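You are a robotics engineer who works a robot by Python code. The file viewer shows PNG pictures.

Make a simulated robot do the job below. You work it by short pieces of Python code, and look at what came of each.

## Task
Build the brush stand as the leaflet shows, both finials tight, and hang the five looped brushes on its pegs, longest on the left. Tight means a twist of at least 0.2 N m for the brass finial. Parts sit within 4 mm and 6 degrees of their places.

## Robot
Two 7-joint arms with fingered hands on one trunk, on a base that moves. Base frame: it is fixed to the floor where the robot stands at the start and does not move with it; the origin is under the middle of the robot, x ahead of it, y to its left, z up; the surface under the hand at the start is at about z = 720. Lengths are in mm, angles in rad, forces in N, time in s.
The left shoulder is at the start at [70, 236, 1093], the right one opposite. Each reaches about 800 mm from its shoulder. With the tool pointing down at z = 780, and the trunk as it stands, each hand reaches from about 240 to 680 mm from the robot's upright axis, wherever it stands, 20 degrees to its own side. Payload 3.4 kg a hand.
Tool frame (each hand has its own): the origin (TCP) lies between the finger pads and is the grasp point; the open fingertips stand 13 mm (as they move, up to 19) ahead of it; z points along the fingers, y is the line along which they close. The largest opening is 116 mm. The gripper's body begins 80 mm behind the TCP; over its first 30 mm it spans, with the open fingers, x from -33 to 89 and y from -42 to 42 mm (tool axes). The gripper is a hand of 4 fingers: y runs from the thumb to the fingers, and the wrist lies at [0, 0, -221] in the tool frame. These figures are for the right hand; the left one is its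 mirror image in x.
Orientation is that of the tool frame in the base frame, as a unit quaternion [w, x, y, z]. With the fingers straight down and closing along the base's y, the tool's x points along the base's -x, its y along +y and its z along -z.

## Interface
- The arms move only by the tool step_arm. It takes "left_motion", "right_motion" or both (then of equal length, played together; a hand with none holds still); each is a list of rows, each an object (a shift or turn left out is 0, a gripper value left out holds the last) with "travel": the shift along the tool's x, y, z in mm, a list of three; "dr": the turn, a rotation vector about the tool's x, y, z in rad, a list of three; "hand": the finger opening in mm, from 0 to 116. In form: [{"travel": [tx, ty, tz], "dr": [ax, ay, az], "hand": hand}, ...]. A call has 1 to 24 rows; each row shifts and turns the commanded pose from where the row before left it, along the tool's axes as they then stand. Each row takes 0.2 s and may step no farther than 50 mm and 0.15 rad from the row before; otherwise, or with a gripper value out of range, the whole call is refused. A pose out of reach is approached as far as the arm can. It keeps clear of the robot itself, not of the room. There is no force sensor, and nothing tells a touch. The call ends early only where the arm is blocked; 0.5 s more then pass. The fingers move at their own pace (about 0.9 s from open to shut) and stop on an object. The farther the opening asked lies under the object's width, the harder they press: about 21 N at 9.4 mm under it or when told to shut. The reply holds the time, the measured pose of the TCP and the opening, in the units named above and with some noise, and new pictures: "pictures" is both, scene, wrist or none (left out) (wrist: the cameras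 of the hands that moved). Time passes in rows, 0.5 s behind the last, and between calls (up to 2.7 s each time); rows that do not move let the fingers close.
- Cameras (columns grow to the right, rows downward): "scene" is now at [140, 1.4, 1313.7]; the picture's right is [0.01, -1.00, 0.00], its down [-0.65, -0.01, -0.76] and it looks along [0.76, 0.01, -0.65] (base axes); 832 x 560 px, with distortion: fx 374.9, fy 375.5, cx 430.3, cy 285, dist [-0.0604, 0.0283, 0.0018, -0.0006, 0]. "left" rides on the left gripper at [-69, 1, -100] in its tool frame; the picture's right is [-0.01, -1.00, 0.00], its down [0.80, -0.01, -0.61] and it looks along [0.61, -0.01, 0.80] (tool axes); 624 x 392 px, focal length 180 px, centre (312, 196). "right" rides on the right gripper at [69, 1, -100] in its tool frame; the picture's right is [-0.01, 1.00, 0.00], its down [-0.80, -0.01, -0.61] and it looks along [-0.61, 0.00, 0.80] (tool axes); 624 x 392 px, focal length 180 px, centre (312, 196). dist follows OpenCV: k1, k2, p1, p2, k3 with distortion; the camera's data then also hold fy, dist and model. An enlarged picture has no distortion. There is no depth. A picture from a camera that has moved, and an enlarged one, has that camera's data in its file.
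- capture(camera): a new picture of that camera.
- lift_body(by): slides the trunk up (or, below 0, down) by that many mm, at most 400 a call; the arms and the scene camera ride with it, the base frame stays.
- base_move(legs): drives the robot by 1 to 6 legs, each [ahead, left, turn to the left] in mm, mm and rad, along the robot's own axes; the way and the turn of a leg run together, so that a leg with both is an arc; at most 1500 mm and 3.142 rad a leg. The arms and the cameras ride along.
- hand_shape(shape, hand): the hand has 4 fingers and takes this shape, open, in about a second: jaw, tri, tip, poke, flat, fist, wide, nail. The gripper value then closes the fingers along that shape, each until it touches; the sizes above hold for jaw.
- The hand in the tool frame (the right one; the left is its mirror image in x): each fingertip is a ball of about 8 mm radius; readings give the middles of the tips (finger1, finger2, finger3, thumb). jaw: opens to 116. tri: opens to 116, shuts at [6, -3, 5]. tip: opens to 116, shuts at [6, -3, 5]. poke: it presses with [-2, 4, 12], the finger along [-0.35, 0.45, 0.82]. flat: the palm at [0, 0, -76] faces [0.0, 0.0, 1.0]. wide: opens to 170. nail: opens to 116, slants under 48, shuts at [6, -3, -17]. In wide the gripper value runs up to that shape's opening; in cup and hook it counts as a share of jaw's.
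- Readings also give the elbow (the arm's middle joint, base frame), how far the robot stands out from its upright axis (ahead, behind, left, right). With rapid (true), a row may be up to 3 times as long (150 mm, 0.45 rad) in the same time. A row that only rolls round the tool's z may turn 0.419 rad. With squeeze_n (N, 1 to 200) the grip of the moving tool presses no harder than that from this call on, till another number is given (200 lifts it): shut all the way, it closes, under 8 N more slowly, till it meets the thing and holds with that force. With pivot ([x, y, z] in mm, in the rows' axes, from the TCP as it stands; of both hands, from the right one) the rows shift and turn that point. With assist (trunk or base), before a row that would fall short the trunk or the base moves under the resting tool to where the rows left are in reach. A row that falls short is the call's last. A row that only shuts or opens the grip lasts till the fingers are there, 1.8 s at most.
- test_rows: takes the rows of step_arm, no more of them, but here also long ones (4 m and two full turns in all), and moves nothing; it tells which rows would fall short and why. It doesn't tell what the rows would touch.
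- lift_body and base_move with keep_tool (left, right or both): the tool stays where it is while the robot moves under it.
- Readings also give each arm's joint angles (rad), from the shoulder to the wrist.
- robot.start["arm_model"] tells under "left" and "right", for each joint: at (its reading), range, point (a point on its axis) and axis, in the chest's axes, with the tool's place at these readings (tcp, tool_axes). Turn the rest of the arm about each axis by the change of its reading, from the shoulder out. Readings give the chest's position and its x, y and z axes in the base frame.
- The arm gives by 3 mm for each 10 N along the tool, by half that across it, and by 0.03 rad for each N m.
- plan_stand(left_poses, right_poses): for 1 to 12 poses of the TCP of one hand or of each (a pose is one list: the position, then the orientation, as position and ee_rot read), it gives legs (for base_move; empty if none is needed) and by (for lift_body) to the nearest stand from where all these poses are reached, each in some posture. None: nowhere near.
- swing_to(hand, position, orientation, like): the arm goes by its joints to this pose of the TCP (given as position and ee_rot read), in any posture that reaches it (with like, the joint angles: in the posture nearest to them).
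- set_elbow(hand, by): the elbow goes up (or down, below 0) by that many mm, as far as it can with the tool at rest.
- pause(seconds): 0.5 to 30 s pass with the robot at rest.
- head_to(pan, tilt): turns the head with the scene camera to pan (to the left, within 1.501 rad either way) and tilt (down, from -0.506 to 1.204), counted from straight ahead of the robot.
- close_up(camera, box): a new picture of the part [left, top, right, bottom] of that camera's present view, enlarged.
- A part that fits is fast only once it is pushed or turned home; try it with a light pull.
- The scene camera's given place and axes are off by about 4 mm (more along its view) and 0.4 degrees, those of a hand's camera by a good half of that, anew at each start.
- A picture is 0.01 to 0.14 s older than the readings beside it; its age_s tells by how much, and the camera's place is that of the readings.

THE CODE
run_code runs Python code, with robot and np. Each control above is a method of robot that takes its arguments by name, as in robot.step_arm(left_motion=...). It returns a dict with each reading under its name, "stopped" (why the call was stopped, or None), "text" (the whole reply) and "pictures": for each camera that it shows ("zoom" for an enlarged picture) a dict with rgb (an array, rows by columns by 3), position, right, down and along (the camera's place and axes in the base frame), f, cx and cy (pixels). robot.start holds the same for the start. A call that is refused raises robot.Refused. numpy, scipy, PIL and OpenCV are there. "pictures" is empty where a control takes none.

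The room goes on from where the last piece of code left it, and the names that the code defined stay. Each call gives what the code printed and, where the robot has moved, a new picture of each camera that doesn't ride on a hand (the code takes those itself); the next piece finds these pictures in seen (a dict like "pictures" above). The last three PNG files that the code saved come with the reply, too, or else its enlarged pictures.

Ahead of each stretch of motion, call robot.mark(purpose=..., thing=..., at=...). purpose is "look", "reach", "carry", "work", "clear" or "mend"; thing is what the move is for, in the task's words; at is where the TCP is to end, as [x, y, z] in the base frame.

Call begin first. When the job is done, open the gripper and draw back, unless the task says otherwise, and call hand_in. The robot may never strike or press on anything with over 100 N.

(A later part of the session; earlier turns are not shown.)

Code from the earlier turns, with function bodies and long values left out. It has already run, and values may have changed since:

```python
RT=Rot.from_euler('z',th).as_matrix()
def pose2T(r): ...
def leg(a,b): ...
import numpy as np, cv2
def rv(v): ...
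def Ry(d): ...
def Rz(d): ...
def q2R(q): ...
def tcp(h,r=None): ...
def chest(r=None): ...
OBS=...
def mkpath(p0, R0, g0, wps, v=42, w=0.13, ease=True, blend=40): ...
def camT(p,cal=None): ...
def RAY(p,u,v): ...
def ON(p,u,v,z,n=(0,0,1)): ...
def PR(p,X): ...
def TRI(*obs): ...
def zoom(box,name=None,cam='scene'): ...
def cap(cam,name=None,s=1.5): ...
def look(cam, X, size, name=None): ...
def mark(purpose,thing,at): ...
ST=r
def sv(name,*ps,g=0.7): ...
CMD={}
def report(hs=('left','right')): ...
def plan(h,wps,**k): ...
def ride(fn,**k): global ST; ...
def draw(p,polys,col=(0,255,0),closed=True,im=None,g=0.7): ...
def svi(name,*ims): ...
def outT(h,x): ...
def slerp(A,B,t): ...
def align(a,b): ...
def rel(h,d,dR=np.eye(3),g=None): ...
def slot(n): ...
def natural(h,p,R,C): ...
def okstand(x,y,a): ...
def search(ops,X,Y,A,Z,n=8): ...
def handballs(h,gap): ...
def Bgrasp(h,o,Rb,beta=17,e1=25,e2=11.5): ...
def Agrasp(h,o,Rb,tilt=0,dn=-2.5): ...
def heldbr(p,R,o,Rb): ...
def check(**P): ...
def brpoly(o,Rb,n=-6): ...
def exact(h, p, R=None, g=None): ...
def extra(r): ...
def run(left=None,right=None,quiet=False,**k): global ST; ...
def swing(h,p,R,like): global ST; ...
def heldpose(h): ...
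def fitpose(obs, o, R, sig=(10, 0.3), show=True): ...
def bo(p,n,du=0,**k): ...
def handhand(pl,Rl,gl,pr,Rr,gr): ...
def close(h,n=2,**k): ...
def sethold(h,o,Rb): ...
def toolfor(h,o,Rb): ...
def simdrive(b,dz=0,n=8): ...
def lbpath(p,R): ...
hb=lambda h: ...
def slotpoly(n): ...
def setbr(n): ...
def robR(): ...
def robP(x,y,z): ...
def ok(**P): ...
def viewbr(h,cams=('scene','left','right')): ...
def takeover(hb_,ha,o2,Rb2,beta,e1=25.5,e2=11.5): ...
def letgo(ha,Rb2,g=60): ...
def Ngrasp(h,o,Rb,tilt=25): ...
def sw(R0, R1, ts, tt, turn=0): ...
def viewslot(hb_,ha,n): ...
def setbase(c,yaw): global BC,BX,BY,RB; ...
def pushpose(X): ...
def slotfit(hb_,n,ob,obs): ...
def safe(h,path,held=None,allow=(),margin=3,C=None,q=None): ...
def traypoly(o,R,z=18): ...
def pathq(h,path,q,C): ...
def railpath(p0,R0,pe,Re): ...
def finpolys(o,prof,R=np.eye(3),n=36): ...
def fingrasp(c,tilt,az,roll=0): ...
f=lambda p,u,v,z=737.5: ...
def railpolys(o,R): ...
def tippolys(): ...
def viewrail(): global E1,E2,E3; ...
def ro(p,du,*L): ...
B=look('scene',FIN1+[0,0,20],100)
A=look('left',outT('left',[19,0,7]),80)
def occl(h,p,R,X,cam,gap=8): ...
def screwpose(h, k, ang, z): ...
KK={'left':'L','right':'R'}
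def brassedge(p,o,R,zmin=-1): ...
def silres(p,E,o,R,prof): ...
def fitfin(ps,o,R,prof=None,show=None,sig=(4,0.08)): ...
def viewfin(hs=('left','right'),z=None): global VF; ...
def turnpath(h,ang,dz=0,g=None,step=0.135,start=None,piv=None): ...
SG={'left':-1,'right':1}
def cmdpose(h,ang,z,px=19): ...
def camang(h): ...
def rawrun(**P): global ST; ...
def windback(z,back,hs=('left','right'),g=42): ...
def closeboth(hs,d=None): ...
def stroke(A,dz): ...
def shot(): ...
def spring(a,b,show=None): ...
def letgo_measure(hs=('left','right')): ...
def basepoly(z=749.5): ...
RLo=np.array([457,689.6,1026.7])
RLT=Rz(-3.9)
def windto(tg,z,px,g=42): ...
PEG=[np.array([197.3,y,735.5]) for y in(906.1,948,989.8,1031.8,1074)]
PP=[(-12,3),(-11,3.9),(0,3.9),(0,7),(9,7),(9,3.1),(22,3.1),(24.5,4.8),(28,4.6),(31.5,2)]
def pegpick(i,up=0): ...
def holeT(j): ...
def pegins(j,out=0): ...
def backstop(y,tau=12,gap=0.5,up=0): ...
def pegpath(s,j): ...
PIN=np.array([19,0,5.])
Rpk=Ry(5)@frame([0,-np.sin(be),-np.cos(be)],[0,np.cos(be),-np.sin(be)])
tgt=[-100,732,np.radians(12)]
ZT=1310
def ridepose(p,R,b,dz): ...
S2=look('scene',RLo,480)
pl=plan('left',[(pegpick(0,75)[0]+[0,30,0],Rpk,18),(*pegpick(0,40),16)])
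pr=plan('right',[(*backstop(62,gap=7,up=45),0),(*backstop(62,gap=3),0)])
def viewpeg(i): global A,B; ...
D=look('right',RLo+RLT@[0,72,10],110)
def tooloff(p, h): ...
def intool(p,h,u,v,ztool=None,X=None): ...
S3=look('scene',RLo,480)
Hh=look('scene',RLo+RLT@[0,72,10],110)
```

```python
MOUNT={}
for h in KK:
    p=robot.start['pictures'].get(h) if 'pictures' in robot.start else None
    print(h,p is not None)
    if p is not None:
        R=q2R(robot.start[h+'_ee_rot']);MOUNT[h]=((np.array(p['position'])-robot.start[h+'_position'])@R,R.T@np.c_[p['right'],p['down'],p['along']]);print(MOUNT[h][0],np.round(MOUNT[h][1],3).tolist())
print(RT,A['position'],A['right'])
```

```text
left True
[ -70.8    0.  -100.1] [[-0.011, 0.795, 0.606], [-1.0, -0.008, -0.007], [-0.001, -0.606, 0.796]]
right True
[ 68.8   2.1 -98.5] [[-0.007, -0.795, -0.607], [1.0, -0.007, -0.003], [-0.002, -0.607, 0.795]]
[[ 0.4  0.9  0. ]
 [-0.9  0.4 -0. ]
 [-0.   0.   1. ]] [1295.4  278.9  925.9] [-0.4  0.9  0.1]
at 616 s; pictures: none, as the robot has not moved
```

```python
import inspect
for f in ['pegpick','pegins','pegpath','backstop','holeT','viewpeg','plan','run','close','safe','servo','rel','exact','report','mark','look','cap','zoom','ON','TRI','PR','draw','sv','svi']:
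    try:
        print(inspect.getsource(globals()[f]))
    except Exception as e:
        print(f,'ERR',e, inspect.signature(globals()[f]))
report()
print(OBS.keys())
```

```text
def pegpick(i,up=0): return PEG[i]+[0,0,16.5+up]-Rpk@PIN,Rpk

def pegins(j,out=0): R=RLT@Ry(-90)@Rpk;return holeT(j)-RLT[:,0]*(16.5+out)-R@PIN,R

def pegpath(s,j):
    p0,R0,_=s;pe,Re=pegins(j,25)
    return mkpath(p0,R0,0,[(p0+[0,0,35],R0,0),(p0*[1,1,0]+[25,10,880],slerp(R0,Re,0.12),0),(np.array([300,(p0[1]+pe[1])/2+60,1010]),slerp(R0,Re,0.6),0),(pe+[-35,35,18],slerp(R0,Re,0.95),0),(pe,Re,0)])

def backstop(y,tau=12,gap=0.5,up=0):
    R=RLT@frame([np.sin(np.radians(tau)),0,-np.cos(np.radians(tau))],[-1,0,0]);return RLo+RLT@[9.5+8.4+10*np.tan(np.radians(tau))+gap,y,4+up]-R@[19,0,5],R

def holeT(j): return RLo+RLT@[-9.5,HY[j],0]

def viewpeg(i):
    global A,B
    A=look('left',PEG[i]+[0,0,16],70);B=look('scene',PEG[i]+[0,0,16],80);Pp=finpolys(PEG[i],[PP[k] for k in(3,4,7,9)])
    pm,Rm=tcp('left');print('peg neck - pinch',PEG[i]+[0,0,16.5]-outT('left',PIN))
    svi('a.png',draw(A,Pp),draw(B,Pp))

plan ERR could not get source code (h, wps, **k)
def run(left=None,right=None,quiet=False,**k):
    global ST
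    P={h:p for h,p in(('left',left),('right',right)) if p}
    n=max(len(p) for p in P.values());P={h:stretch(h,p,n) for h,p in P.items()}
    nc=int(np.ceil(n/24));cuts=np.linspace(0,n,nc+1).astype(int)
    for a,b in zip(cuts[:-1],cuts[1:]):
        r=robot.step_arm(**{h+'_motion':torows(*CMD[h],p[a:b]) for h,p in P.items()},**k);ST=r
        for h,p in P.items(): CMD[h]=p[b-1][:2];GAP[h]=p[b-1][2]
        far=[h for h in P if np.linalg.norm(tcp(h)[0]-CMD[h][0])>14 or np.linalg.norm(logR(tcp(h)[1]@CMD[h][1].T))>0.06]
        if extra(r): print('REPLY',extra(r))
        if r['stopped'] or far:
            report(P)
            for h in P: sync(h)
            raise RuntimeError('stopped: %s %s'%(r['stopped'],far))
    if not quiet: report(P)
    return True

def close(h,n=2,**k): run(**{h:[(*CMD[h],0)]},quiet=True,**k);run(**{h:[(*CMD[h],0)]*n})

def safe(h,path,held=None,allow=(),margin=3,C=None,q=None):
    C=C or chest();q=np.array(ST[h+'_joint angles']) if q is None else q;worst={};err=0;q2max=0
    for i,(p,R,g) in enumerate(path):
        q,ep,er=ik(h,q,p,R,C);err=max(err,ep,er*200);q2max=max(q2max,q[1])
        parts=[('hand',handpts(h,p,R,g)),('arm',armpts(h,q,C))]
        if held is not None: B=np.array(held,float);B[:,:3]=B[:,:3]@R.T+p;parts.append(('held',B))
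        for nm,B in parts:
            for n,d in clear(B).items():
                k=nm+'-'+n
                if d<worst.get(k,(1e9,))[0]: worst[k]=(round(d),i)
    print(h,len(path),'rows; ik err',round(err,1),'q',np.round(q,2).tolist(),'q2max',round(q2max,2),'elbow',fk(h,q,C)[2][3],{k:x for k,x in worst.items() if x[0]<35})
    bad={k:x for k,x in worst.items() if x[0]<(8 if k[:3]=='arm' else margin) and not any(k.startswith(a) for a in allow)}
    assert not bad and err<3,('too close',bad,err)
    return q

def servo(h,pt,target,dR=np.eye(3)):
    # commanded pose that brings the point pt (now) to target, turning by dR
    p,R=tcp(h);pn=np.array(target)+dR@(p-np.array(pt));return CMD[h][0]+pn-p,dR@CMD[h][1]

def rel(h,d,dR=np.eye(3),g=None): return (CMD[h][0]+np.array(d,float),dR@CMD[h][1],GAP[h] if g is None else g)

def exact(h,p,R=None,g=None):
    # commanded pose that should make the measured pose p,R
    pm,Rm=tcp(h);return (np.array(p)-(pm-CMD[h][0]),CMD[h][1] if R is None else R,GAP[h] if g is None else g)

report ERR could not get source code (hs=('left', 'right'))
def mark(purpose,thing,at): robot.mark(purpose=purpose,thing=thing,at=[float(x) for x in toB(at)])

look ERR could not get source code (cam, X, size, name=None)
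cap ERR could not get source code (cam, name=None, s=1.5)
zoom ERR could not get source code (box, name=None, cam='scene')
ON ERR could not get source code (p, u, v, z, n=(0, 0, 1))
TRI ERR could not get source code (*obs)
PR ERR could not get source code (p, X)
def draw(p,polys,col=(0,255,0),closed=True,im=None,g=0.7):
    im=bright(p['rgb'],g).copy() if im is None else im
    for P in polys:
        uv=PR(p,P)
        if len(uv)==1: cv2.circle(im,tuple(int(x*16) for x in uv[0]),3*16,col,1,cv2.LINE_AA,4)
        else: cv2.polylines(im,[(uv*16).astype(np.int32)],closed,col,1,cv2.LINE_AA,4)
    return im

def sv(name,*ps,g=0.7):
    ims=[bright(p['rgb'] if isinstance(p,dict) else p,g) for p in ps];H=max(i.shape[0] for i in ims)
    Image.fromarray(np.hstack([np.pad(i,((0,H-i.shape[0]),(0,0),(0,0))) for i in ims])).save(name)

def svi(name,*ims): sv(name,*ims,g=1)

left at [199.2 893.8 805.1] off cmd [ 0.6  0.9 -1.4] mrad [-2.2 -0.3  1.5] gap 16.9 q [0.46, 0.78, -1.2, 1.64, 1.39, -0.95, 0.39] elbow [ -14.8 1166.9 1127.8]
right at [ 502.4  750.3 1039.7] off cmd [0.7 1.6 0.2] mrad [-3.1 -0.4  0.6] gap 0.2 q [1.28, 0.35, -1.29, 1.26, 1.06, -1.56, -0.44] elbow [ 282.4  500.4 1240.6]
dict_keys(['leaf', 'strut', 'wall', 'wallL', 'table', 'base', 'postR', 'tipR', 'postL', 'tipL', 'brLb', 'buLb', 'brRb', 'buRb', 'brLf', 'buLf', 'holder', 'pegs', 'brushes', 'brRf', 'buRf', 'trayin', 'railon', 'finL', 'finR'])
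at 616 s; pictures: none, as the robot has not moved
```

```python
viewpeg(0)
S=cap('scene');L=cap('left');Rr=cap('right')
sv('b.png',S)
sv('c.png',L,Rr)
path=plan('left',[(*pegpick(0),16)],v=14)
safe('left',path,allow=('hand-pegs','hand-holder'))
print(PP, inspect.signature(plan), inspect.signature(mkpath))
```

```text
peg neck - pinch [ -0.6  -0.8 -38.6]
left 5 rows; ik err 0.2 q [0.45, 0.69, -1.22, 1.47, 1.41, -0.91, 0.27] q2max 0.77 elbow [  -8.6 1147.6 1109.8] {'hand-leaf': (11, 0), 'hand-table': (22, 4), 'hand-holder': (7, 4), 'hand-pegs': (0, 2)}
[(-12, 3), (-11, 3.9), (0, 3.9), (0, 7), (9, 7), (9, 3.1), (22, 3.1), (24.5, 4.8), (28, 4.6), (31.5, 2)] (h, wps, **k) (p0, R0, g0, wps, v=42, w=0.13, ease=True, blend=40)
at 616 s; pictures: a.png, b.png, c.png
```

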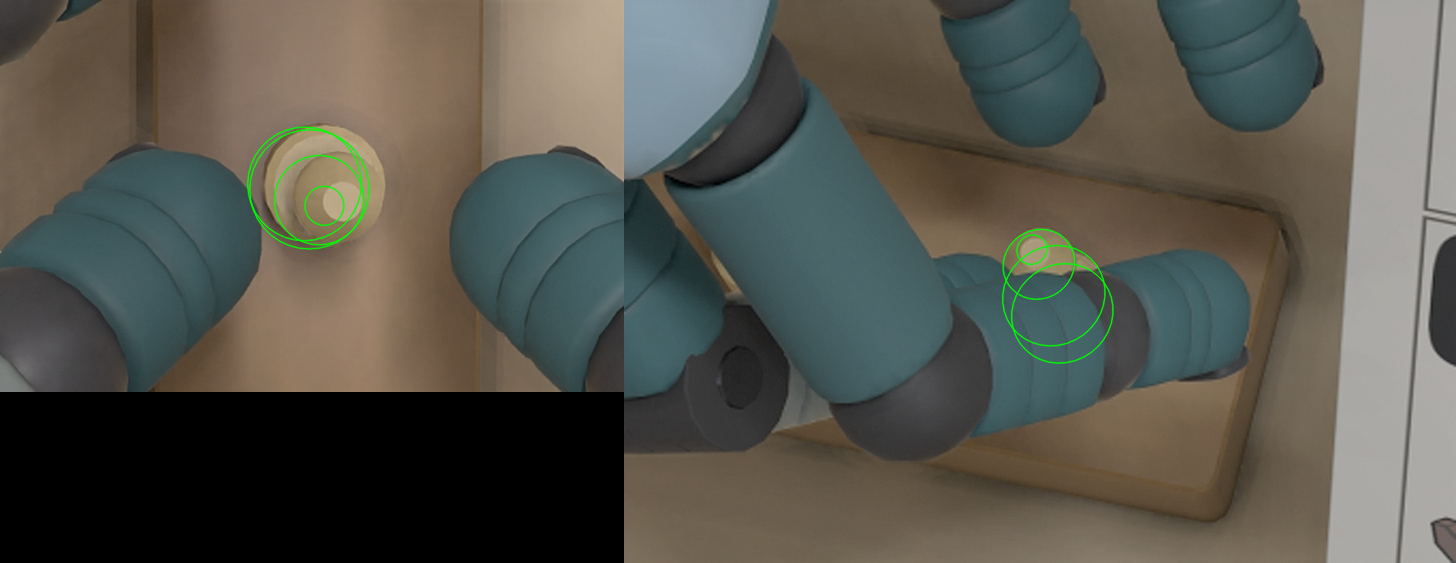

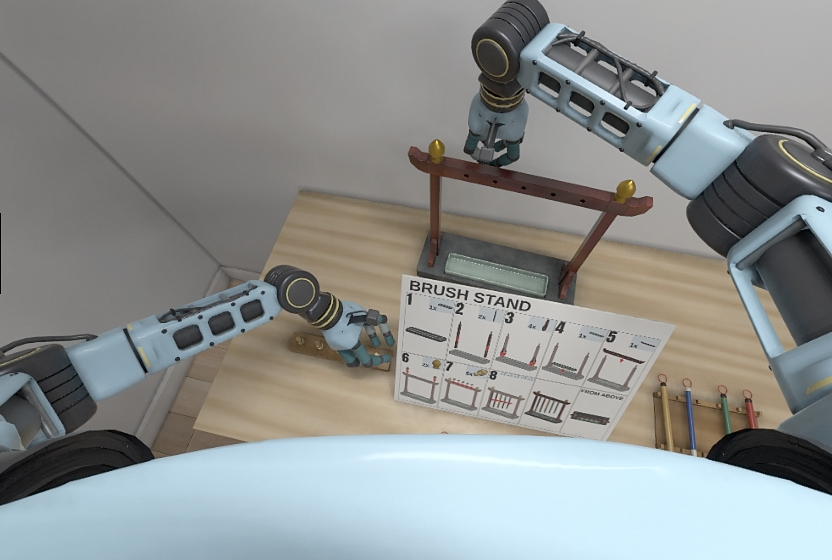

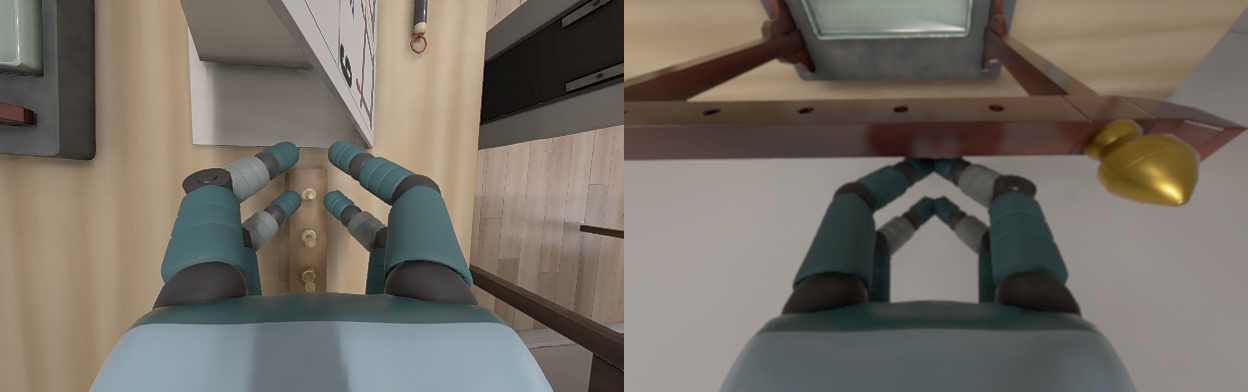

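```python
mark('reach','first peg',pegpick(0)[0])
run(left=path)
viewpeg(0)
L=cap('left');sv('b.png',L)
```

```text
left at [199.2 893.7 765. ] off cmd [ 0.7  0.8 -1.5] mrad [-0.3 -0.7  1.6] gap 17.4 q [0.46, 0.71, -1.25, 1.48, 1.42, -0.89, 0.28] elbow [  -7.3 1150.7 1113. ]
peg neck - pinch [-0.7 -0.8  1.5]
at 618 s; pictures: scene, a.png, b.png
```

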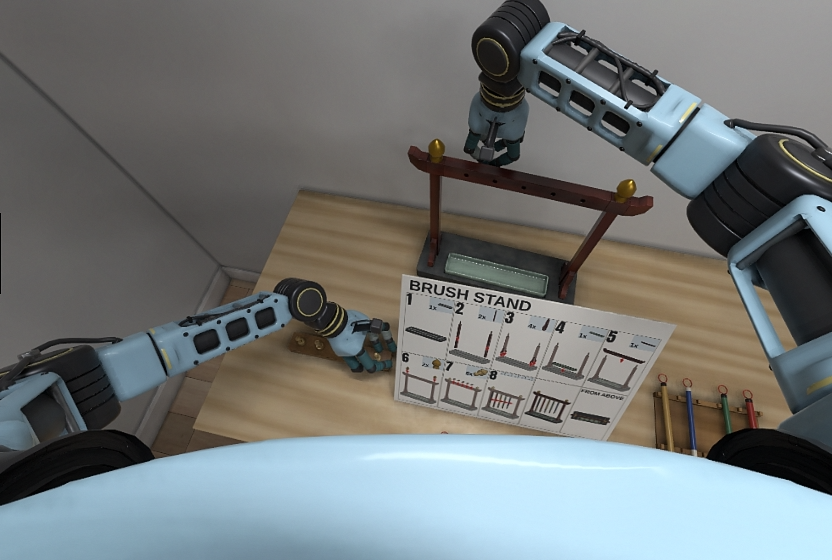

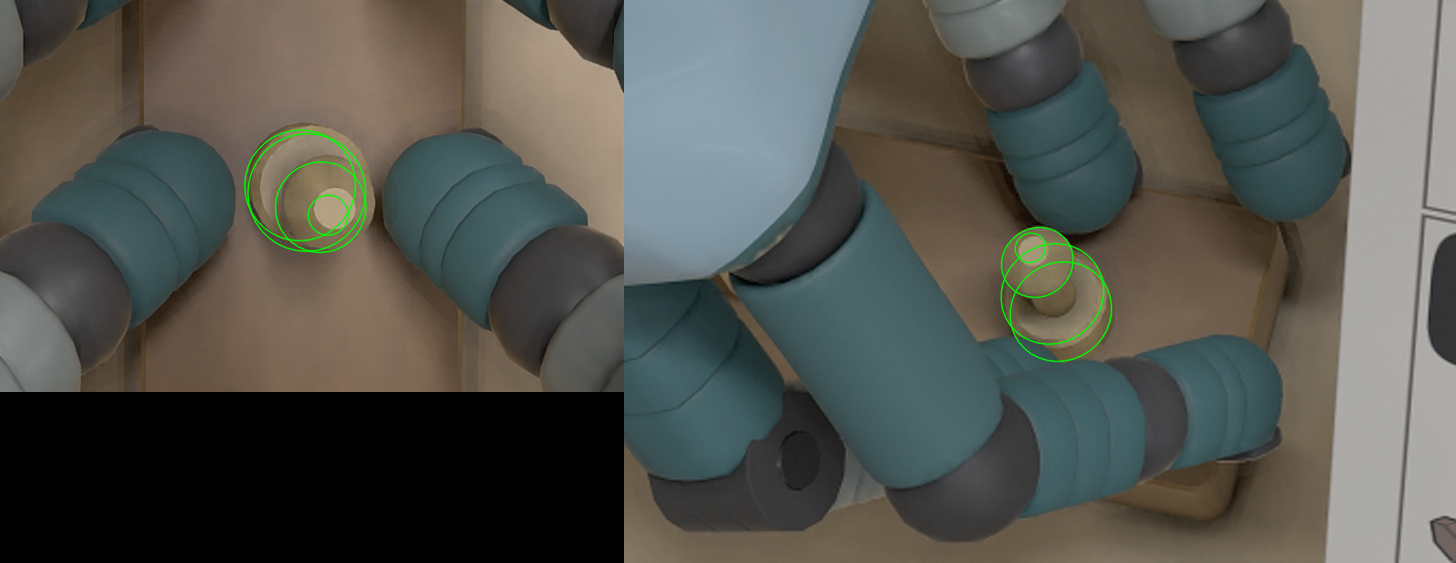

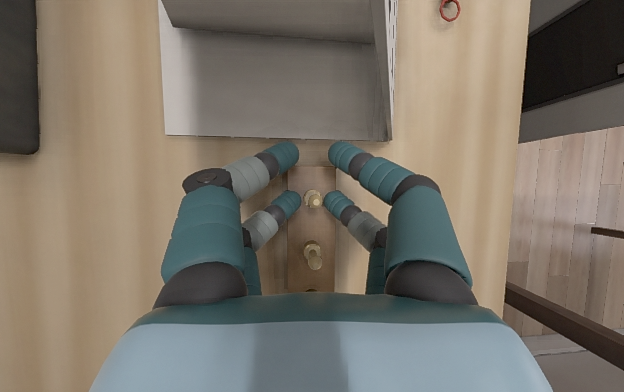

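```python
run(left=[rel('left',[-0.4,0,1.2],g=12)],quiet=True)
close('left')
viewpeg(0)
```

```text
left at [199.3 894.3 767.4] off cmd [ 1.1  1.4 -0.3] mrad [ 1.2 -3.   2.2] gap 0.0 q [0.46, 0.72, -1.24, 1.49, 1.42, -0.89, 0.29] elbow [  -8.  1153.8 1113.2]
peg neck - pinch [-0.7 -1.4 -0.9]
at 621 s; pictures: scene, a.png
```

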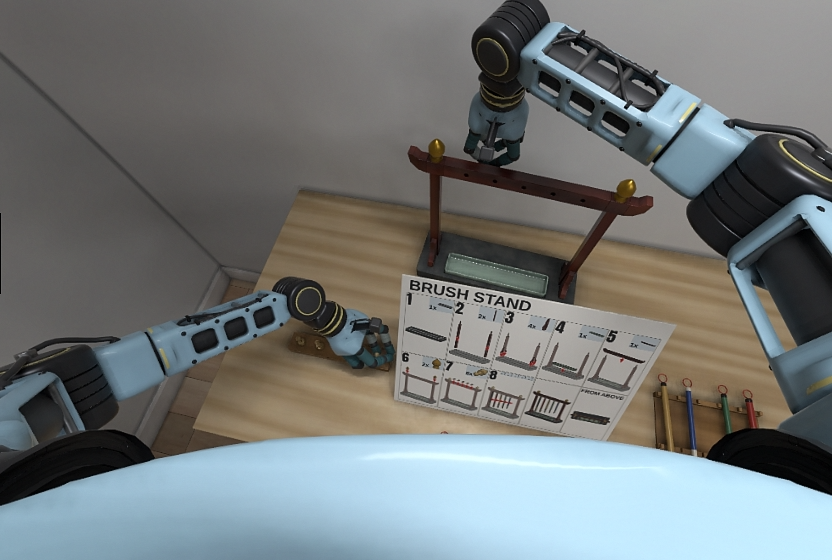

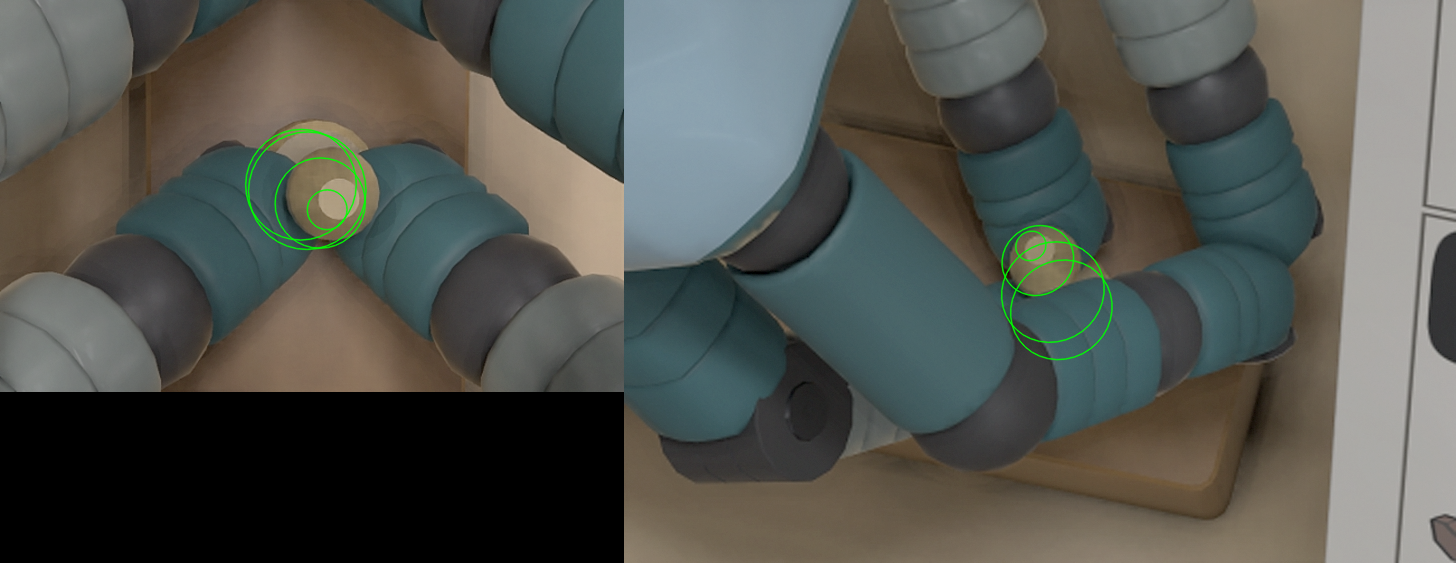

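```python
def camtool(h,p):
    # picture with the camera's data in the tool frame (noise free)
    return p
print(MOUNT['left'])
PEGH=np.array([[*(PIN+Rpk.T@[0,0,z-16.5]),r] for z,r in[(-10,4),(-4,4),(4.5,7.5),(15,3.5),(27,5)]])
mark('carry','first peg',pegins(0)[0])
s=(*CMD['left'],0)
full=pegpath(s,0)
safe('left',full,held=PEGH,allow=('hand-pegs','hand-holder','held-pegs','held-holder'))
print(len(full),[np.round(f[0]).tolist() for f in full])
lift=plan('left',[rel('left',[0,0,32])],v=12)
run(left=lift)
A=look('left',outT('left',PIN),60);B=look('scene',outT('left',PIN),90)
sv('a.png',A,B)
```

```text
(array([ -70.8,    0. , -100.1]), array([[-0. ,  0.8,  0.6],
       [-1. , -0. , -0. ],
       [-0. , -0.6,  0.8]]))
left 16 rows; ik err 0.0 q [0.25, 0.46, -0.9, 1.78, 0.06, -0.09, 0.47] q2max 1.12 elbow [ -23.  1090.8 1066.9] {'hand-leaf': (15, 11), 'hand-holder': (31, 0), 'hand-pegs': (-1, 0), 'hand-railon': (32, 15), 'held-table': (24, 0), 'held-holder': (9, 0), 'held-pegs': (-12, 0), 'held-railon': (11, 15)}
16 [[198.0, 893.0, 789.0], [207.0, 896.0, 827.0], [219.0, 900.0, 864.0], [232.0, 902.0, 895.0], [245.0, 901.0, 916.0], [257.0, 899.0, 937.0], [269.0, 898.0, 958.0], [282.0, 897.0, 979.0], [294.0, 894.0, 999.0], [307.0, 884.0, 1013.0], [321.0, 867.0, 1022.0], [335.0, 849.0, 1030.0], [348.0, 830.0, 1038.0], [369.0, 806.0, 1040.0], [388.0, 786.0, 1033.0], [397.0, 777.0, 1028.0]]
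left at [199.2 893.9 799. ] off cmd [ 1.1  1.  -0.7] mrad [-2.6 -2.2  2.1] gap 0.0 q [0.48, 0.78, -1.23, 1.62, 1.4, -0.93, 0.38] elbow [ -12.7 1167.3 1125.6]
at 622 s; pictures: scene, a.png
```

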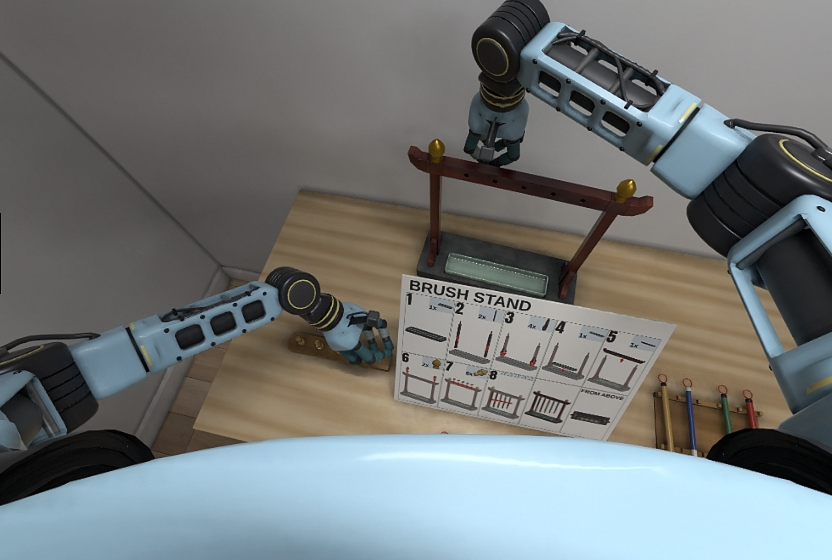

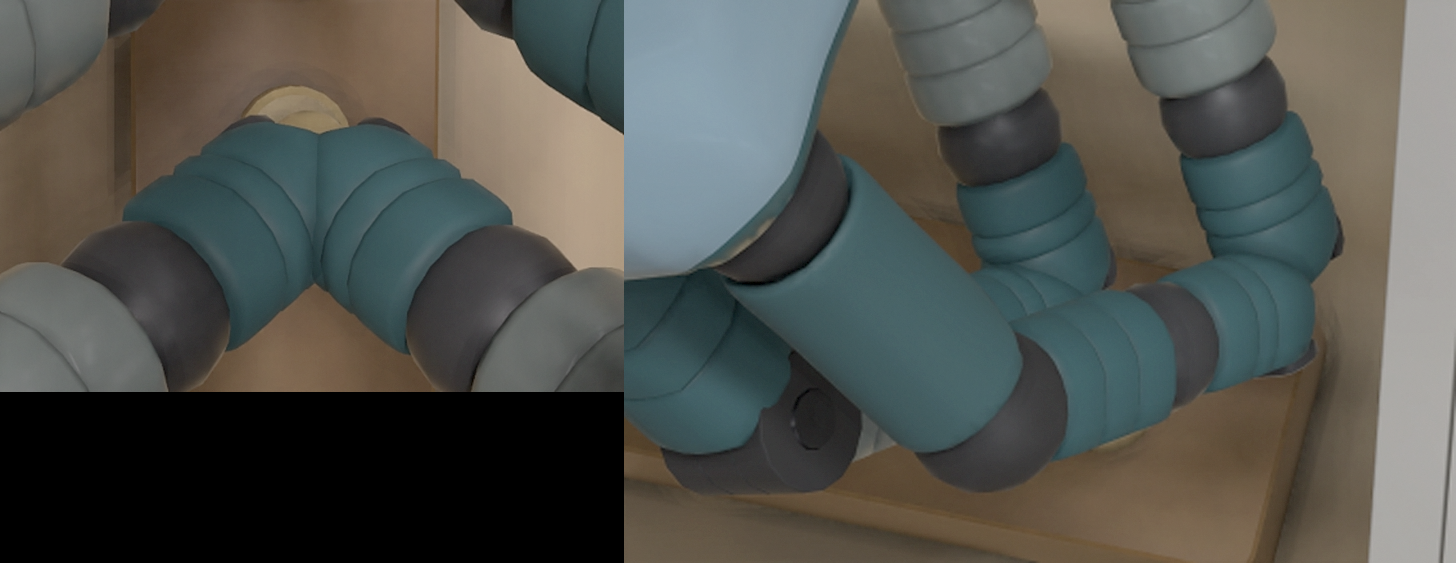

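```python
print(ST['text'][:1500])
L=cap('left');sv('b.png',L)
viewpeg(0)
```

```text
time: 622.4
left_position: [1293.3, 289.6, 799.0]
left_ee_rot: [0.024, 0.931, 0.226, -0.287]
left_finger_gap: 0.0
left_shape: jaw
left_fingertips: [[-19.2, 6.4, 4.1], [18.5, 4.0, 4.2], [19.4, -4.5, 3.4], [-18.5, -4.6, 3.8]]
left_joint angles: [0.478, 0.78, -1.229, 1.623, 1.401, -0.932, 0.375]
left_elbow: [1447.5, 599.2, 1125.6]
right_position: [1295.4, -46.1, 1039.7]
right_ee_rot: [0.086, 0.557, 0.824, -0.06]
right_finger_gap: 0.2
right_shape: jaw
right_fingertips: [[18.6, 4.0, 3.9], [-18.8, 5.1, 4.0], [-18.9, -5.1, 4.2], [18.5, -4.7, 3.5]]
right_joint angles: [1.278, 0.346, -1.286, 1.26, 1.058, -1.566, -0.443]
right_elbow: [973.3, 46.4, 1242.2]
left joints allow a turn about the tool's z of: [3.316, -2.618]
trunk travel left (down, up): [-816.0, 124.0]
robot x, y, heading: [1019.0, 491.8, -0.916]
stands out: [628.0, 263.0, 483.0, 376.0]
chest position: [1017.1, 486.6, 1309.3]
chest axes: [[0.6101, -0.7923, -0.0028], [0.7923, 0.6101, -0.0005], [0.0021, -0.0019, 1.0]]
head pan, tilt: [0.002, 1.101]
peg neck - pinch [ -0.7  -1.  -32.5]
at 622 s; pictures: b.png, a.png
```

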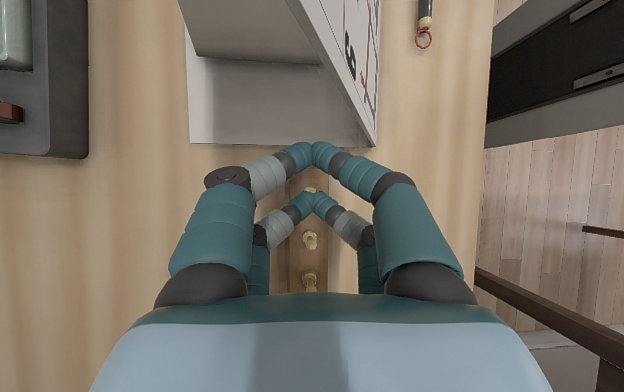

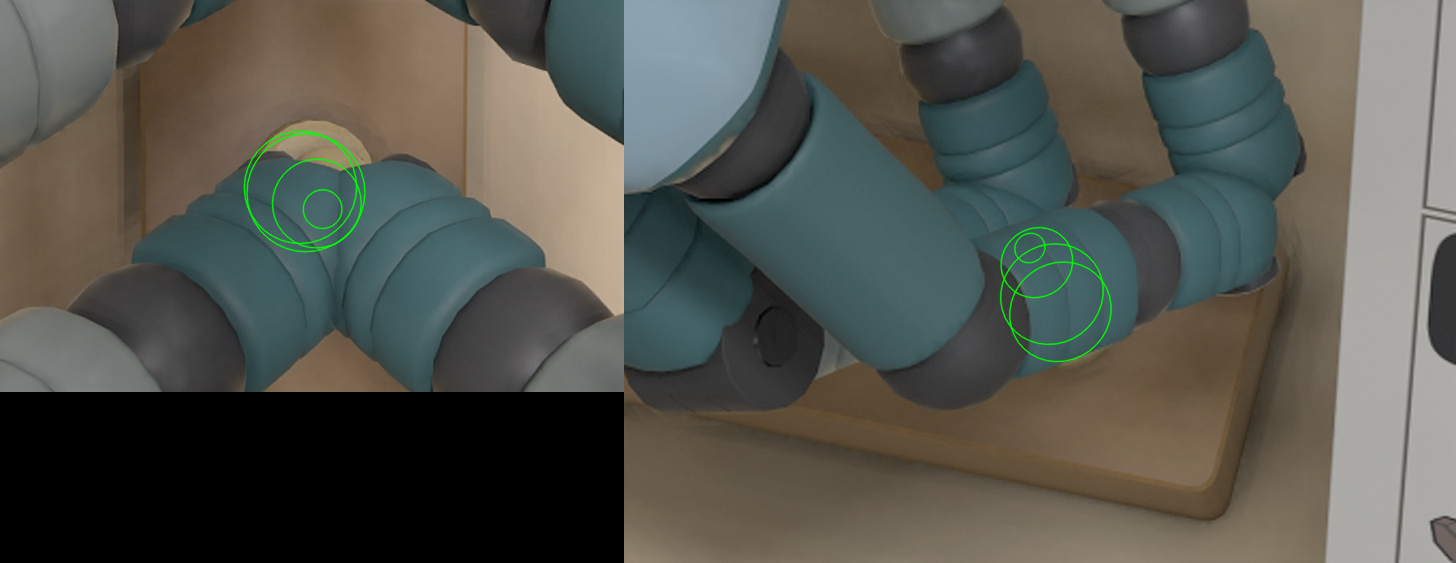

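```python
BOXP=[313-40,200-25,313+40,200+25]
def pinchview(h='left',box=None):
    p=zoom(box or BOXP,cam=h);return p
def tipfit(p):
    im=p['rgb'].astype(float);m=((im[...,1]-im[...,0])>8)&((im[...,2]-im[...,0])>8)
    m=cv2.morphologyEx(m.astype(np.uint8),cv2.MORPH_OPEN,np.ones((5,5),np.uint8))
    return m
mark('mend','first peg',pegpick(0)[0])
pp,Rp=pegpick(0);pp=pp+[-0.6,-2.6,0.8]
path=[rel('left',[0,-1,-2],g=14)]+mkpath(CMD['left'][0]+[0,-1,-2],Rp,14,[(pp,Rp,14)],v=13)
safe('left',path,allow=('hand-pegs','hand-holder'))
run(left=path)
print(ST['left_fingertips'],PEG[0]+[0,0,16.5]-outT('left',PIN))
A=pinchview();print(A['rgb'].shape,A['f'],A['cx'],A['cy'])
B=look('scene',PEG[0]+[0,0,16],80)
sv('a.png',A,B)
```

```text
left 5 rows; ik err 0.2 q [0.46, 0.7, -1.24, 1.48, 1.42, -0.9, 0.29] q2max 0.77 elbow [  -6.3 1149.7 1110.5] {'hand-leaf': (11, 0), 'hand-table': (23, 4), 'hand-holder': (8, 4), 'hand-pegs': (-1, 4)}
left at [197.5 891.8 766.3] off cmd [-0.4  1.5 -1. ] mrad [-2.6 -2.2  2.1] gap 14.7 q [0.45, 0.71, -1.24, 1.49, 1.41, -0.89, 0.29] elbow [ -10.1 1154.1 1114.2]
[[-19.0, 14.8, 4.1], [18.8, 14.7, 4.2], [19.0, -15.0, 3.6], [-18.9, -14.6, 5.1]] [1.  1.2 0.2]
(392, 624, 3) 1400.1 304.2 164.8
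at 624 s; pictures: scene, a.png
```

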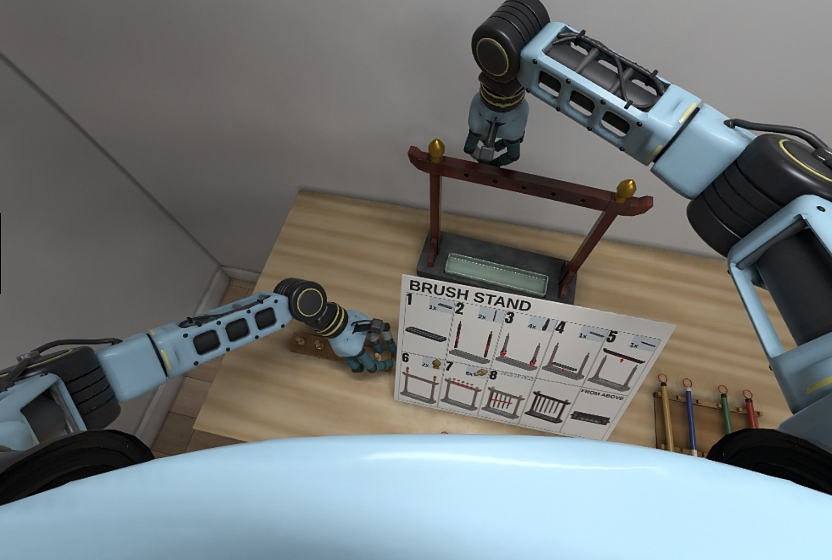

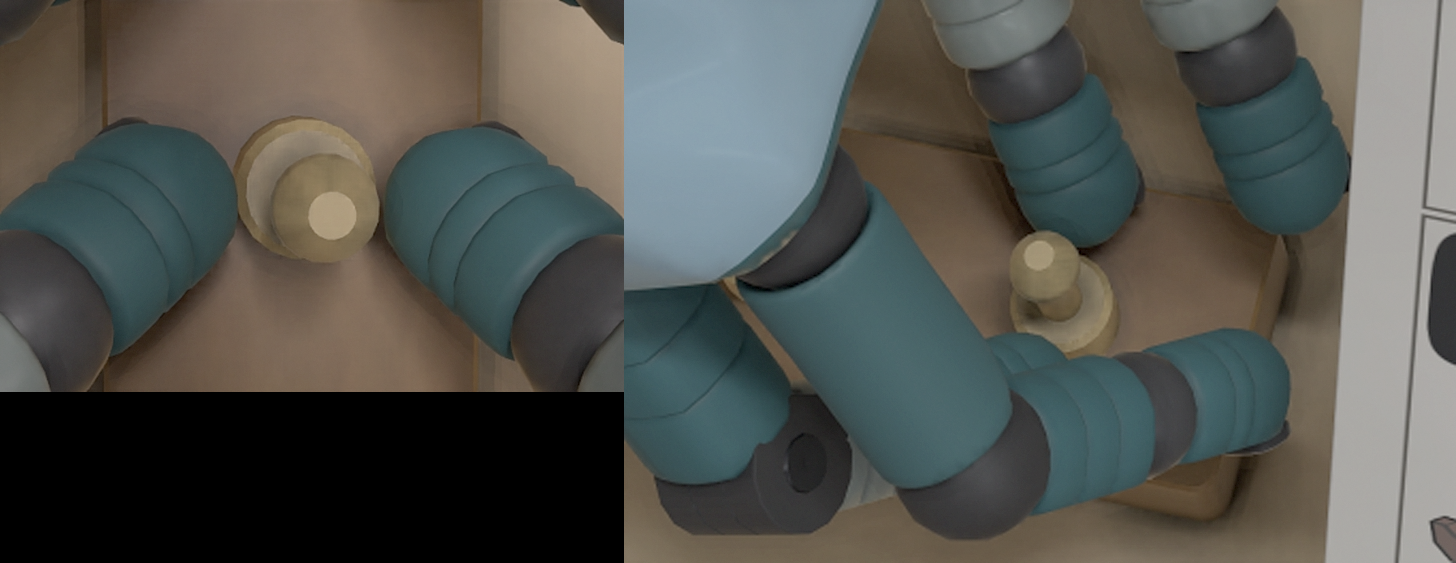

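```python
run(left=[rel('left',[0,-0.5,0],g=11)],quiet=True,squeeze_n=8)
close('left',n=1,squeeze_n=8)
print(ST['left_fingertips'],PEG[0]+[0,0,16.5]-outT('left',PIN))
A=pinchview();B=look('scene',PEG[0]+[0,0,16],80)
sv('a.png',A,B)
```

```text
left at [197.6 891.3 766. ] off cmd [-0.3  1.5 -1.3] mrad [-0.7 -2.6  2.2] gap 10.8 q [0.45, 0.71, -1.24, 1.49, 1.41, -0.89, 0.29] elbow [ -10.1 1149.7 1111.4]
[[-19.3, 7.4, 2.5], [19.0, 9.2, 2.8], [19.3, -9.8, 3.1], [-18.5, -8.9, 2.6]] [0.9 1.6 0.5]
at 631 s; pictures: scene, a.png
```

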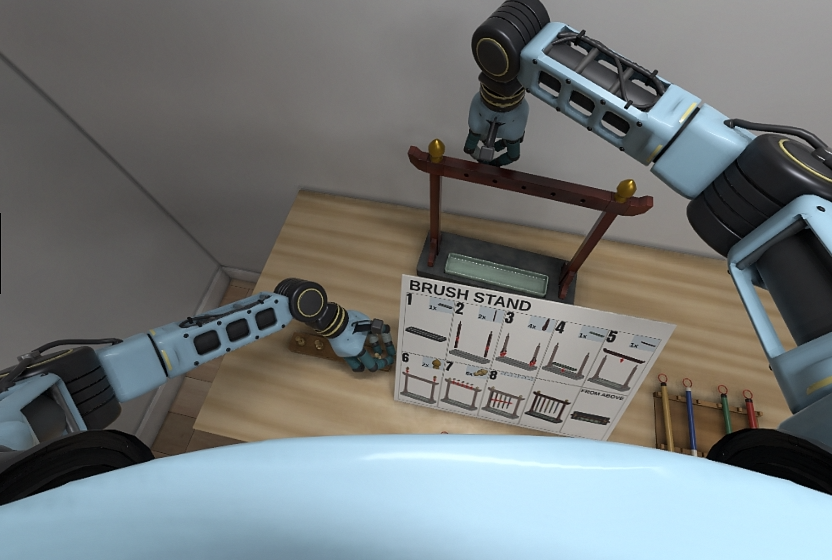

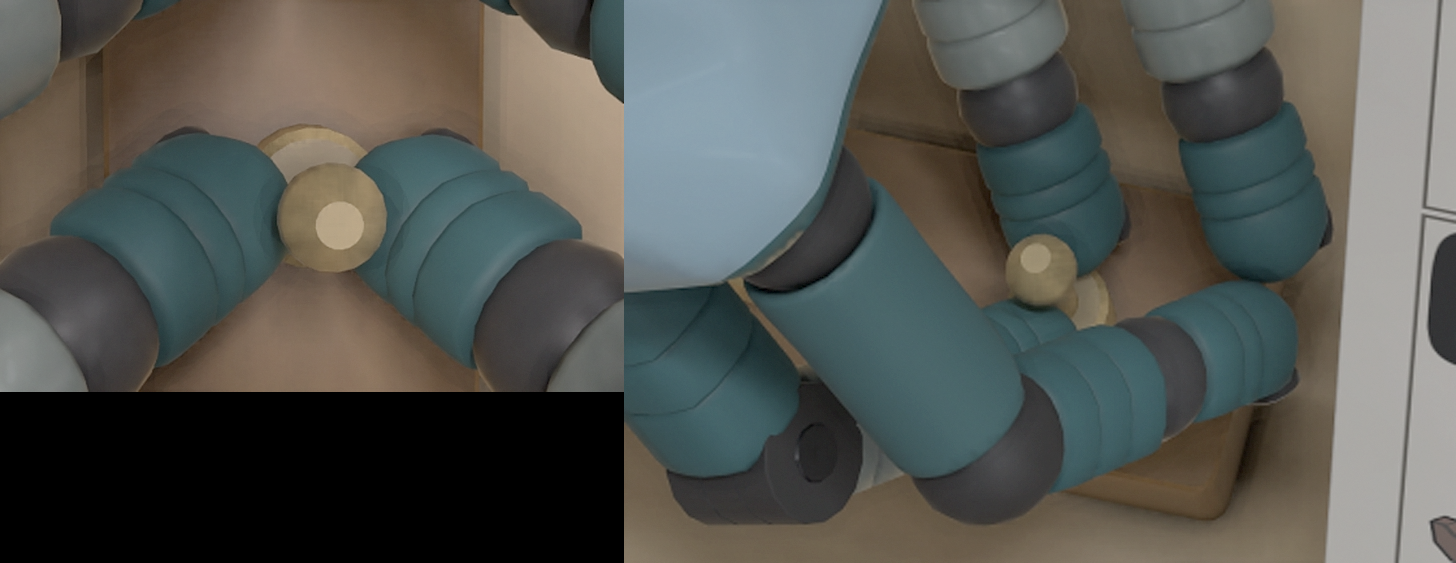

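```python
mark('carry','first peg',pegins(0)[0])
lift=plan('left',[rel('left',[0,0,28])],v=8)
run(left=lift,squeeze_n=8)
print(ST['left_fingertips'])
A=pinchview();B=look('scene',outT('left',PIN),90)
sv('a.png',A,B)
```

```text
left at [197.8 889.4 793.4] off cmd [-0.1 -0.4 -1.9] mrad [-0.7 -2.6  2.2] gap 7.4 q [0.47, 0.76, -1.22, 1.61, 1.39, -0.93, 0.37] elbow [  -9.6 1166.1 1119.3]
[[-19.0, 5.7, 2.6], [18.9, 8.2, 2.7], [19.1, -8.0, 2.5], [-18.7, -6.8, 3.2]]
at 633 s; pictures: scene, a.png
```

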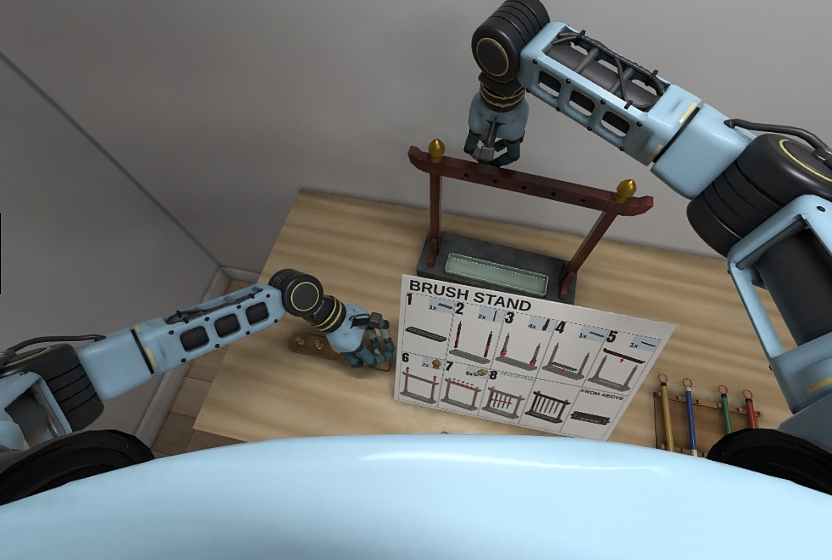

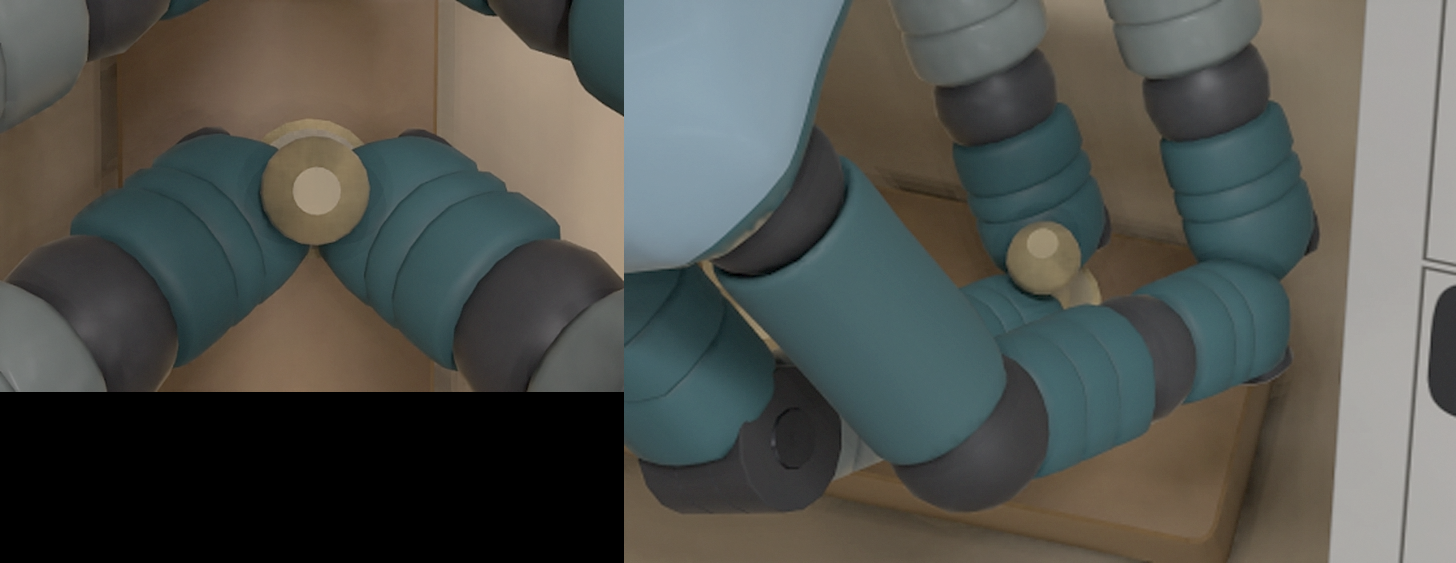

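```python
def knobtop(p):
    im=cv2.GaussianBlur(p['rgb'].astype(np.float32),(0,0),1.5);g=im.sum(2)
    k=np.zeros((71,71),np.float32);yy,xx=np.mgrid[-35:36,-35:36];r=np.hypot(xx,yy);k[r<21]=1/(r<21).sum();ring=(r>26)&(r<35);k[ring]=-1/ring.sum()
    c=cv2.filter2D(g,-1,k);c[:60]=0;c[330:]=0;c[:,:200]=0;c[:,430:]=0;v,u=np.unravel_index(c.argmax(),c.shape);return u,v,round(float(c.max()))
print('before',knobtop(A))
run(left=[(*CMD['left'],0)],squeeze_n=2)
print(ST['time'],ST['left_fingertips'])
A1=pinchview();print(knobtop(A1),A1.get('age_s'))
A2=pinchview();print(knobtop(A2))
sv('a.png',A1,A2)
```

```text
before (np.int64(316), np.int64(191), 127)
left at [197.9 889.3 793.5] off cmd [-0.1 -0.5 -1.8] mrad [-2.6 -2.2  2.1] gap 7.3 q [0.47, 0.76, -1.22, 1.61, 1.39, -0.93, 0.37] elbow [ -12.3 1159.9 1118.9]
635.3 [[-18.6, 6.2, 2.0], [18.9, 8.2, 2.7], [19.1, -9.1, 4.5], [-17.7, -9.1, 3.3]]
(np.int64(320), np.int64(187), 125) 0.027
(np.int64(316), np.int64(187), 126)
at 636 s; pictures: scene, a.png
```

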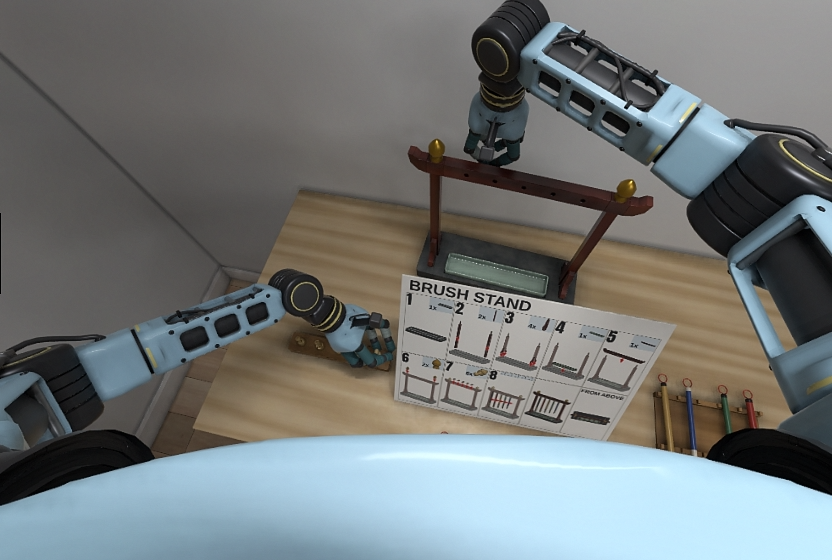

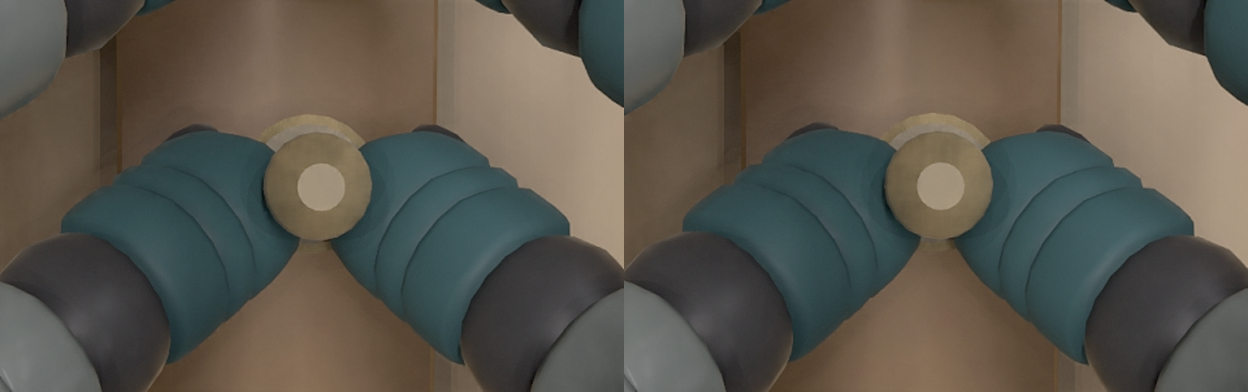

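```python
def raytool(h,p,u,v):
    c,Ax=MOUNT[h];d=Ax@np.array([(u-p['cx'])/p['f'],(v-p['cy'])/p['f'],1.0]);return c,d/np.linalg.norm(d)
def prtool(h,p,X):
    c,Ax=MOUNT[h];Y=(np.atleast_2d(X)-c)@Ax;return np.c_[p['cx']+p['f']*Y[:,0]/Y[:,2],p['cy']+p['f']*Y[:,1]/Y[:,2]]
print(np.round(MOUNT['left'][1],4),prtool('left',A2,[[19,0,5],[19,0,3],[19,9,3],[19,-9,3]]))
def pegintool(p,ktop,col,hp=17.0,tip=(19,0,3)):
    # knob top pixel, collar-top centre pixel -> collar-bottom centre and axis (knob->tenon) in tool frame
    c,d1=raytool('left',p,*ktop);_,d2=raytool('left',p,*col)
    D=np.linalg.norm(np.array(tip)-c)
    k=c+d1*(D-(31.5-hp));cc=c+d2*(D+(hp-9));a=(cc-k)/np.linalg.norm(cc-k)
    return cc+9*a,a
o,a=pegintool(A2,(316,187),(313,183));print(o,a,Rpk.T@[0,0,-1],PIN+Rpk.T@[0,0,-16.5])
def pegtool(j,o,a,out,pitch=0,yaw=0):
    R0=pegins(j)[1];ax=RLT@Rz(yaw)@Ry(pitch)@[1,0,0]
    R=align(R0@a,ax)@R0
    return holeT(j)-RLT[:,0]*out-R@o,R
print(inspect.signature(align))
for pit in(0,2,4):
    pe,Re=pegtool(0,o,a,27,pit)
    p0,R0=CMD['left']
    path=mkpath(p0,R0,0,[(p0*[1,1,0]+[25,10,880],slerp(R0,Re,0.12),0),(np.array([300,(p0[1]+pe[1])/2+60,1010]),slerp(R0,Re,0.6),0),(pe+[-35,35,18],slerp(R0,Re,0.95),0),(pe,Re,0)])
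    try: safe('left',path+[(*pegtool(0,o,a,0,pit),0)],held=PEGH,allow=('held-railon','hand-railon'))
    except AssertionError as e: print(e)
    print(Re[:,2])
```

```text
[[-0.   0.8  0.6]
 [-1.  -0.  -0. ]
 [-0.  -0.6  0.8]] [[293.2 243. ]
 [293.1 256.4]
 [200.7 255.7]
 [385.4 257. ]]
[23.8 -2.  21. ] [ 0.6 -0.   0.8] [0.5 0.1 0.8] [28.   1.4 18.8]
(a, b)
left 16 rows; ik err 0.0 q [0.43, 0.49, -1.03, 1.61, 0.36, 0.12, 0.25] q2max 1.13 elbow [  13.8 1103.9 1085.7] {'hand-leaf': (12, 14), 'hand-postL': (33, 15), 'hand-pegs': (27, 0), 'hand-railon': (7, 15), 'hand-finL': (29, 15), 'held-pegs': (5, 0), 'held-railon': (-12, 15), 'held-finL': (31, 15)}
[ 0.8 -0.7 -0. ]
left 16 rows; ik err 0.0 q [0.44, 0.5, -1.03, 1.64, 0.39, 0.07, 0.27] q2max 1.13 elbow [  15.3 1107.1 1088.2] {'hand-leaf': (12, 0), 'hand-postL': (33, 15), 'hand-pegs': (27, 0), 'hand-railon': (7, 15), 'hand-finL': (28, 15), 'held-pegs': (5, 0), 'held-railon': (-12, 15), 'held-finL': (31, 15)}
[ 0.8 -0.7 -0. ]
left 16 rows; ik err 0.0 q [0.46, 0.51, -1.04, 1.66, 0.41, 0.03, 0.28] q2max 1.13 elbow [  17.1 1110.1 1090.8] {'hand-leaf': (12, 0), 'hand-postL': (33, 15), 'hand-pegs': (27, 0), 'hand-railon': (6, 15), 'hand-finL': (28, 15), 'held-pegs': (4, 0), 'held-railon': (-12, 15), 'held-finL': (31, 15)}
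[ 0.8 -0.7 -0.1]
at 636 s; pictures: none, as the robot has not moved
```

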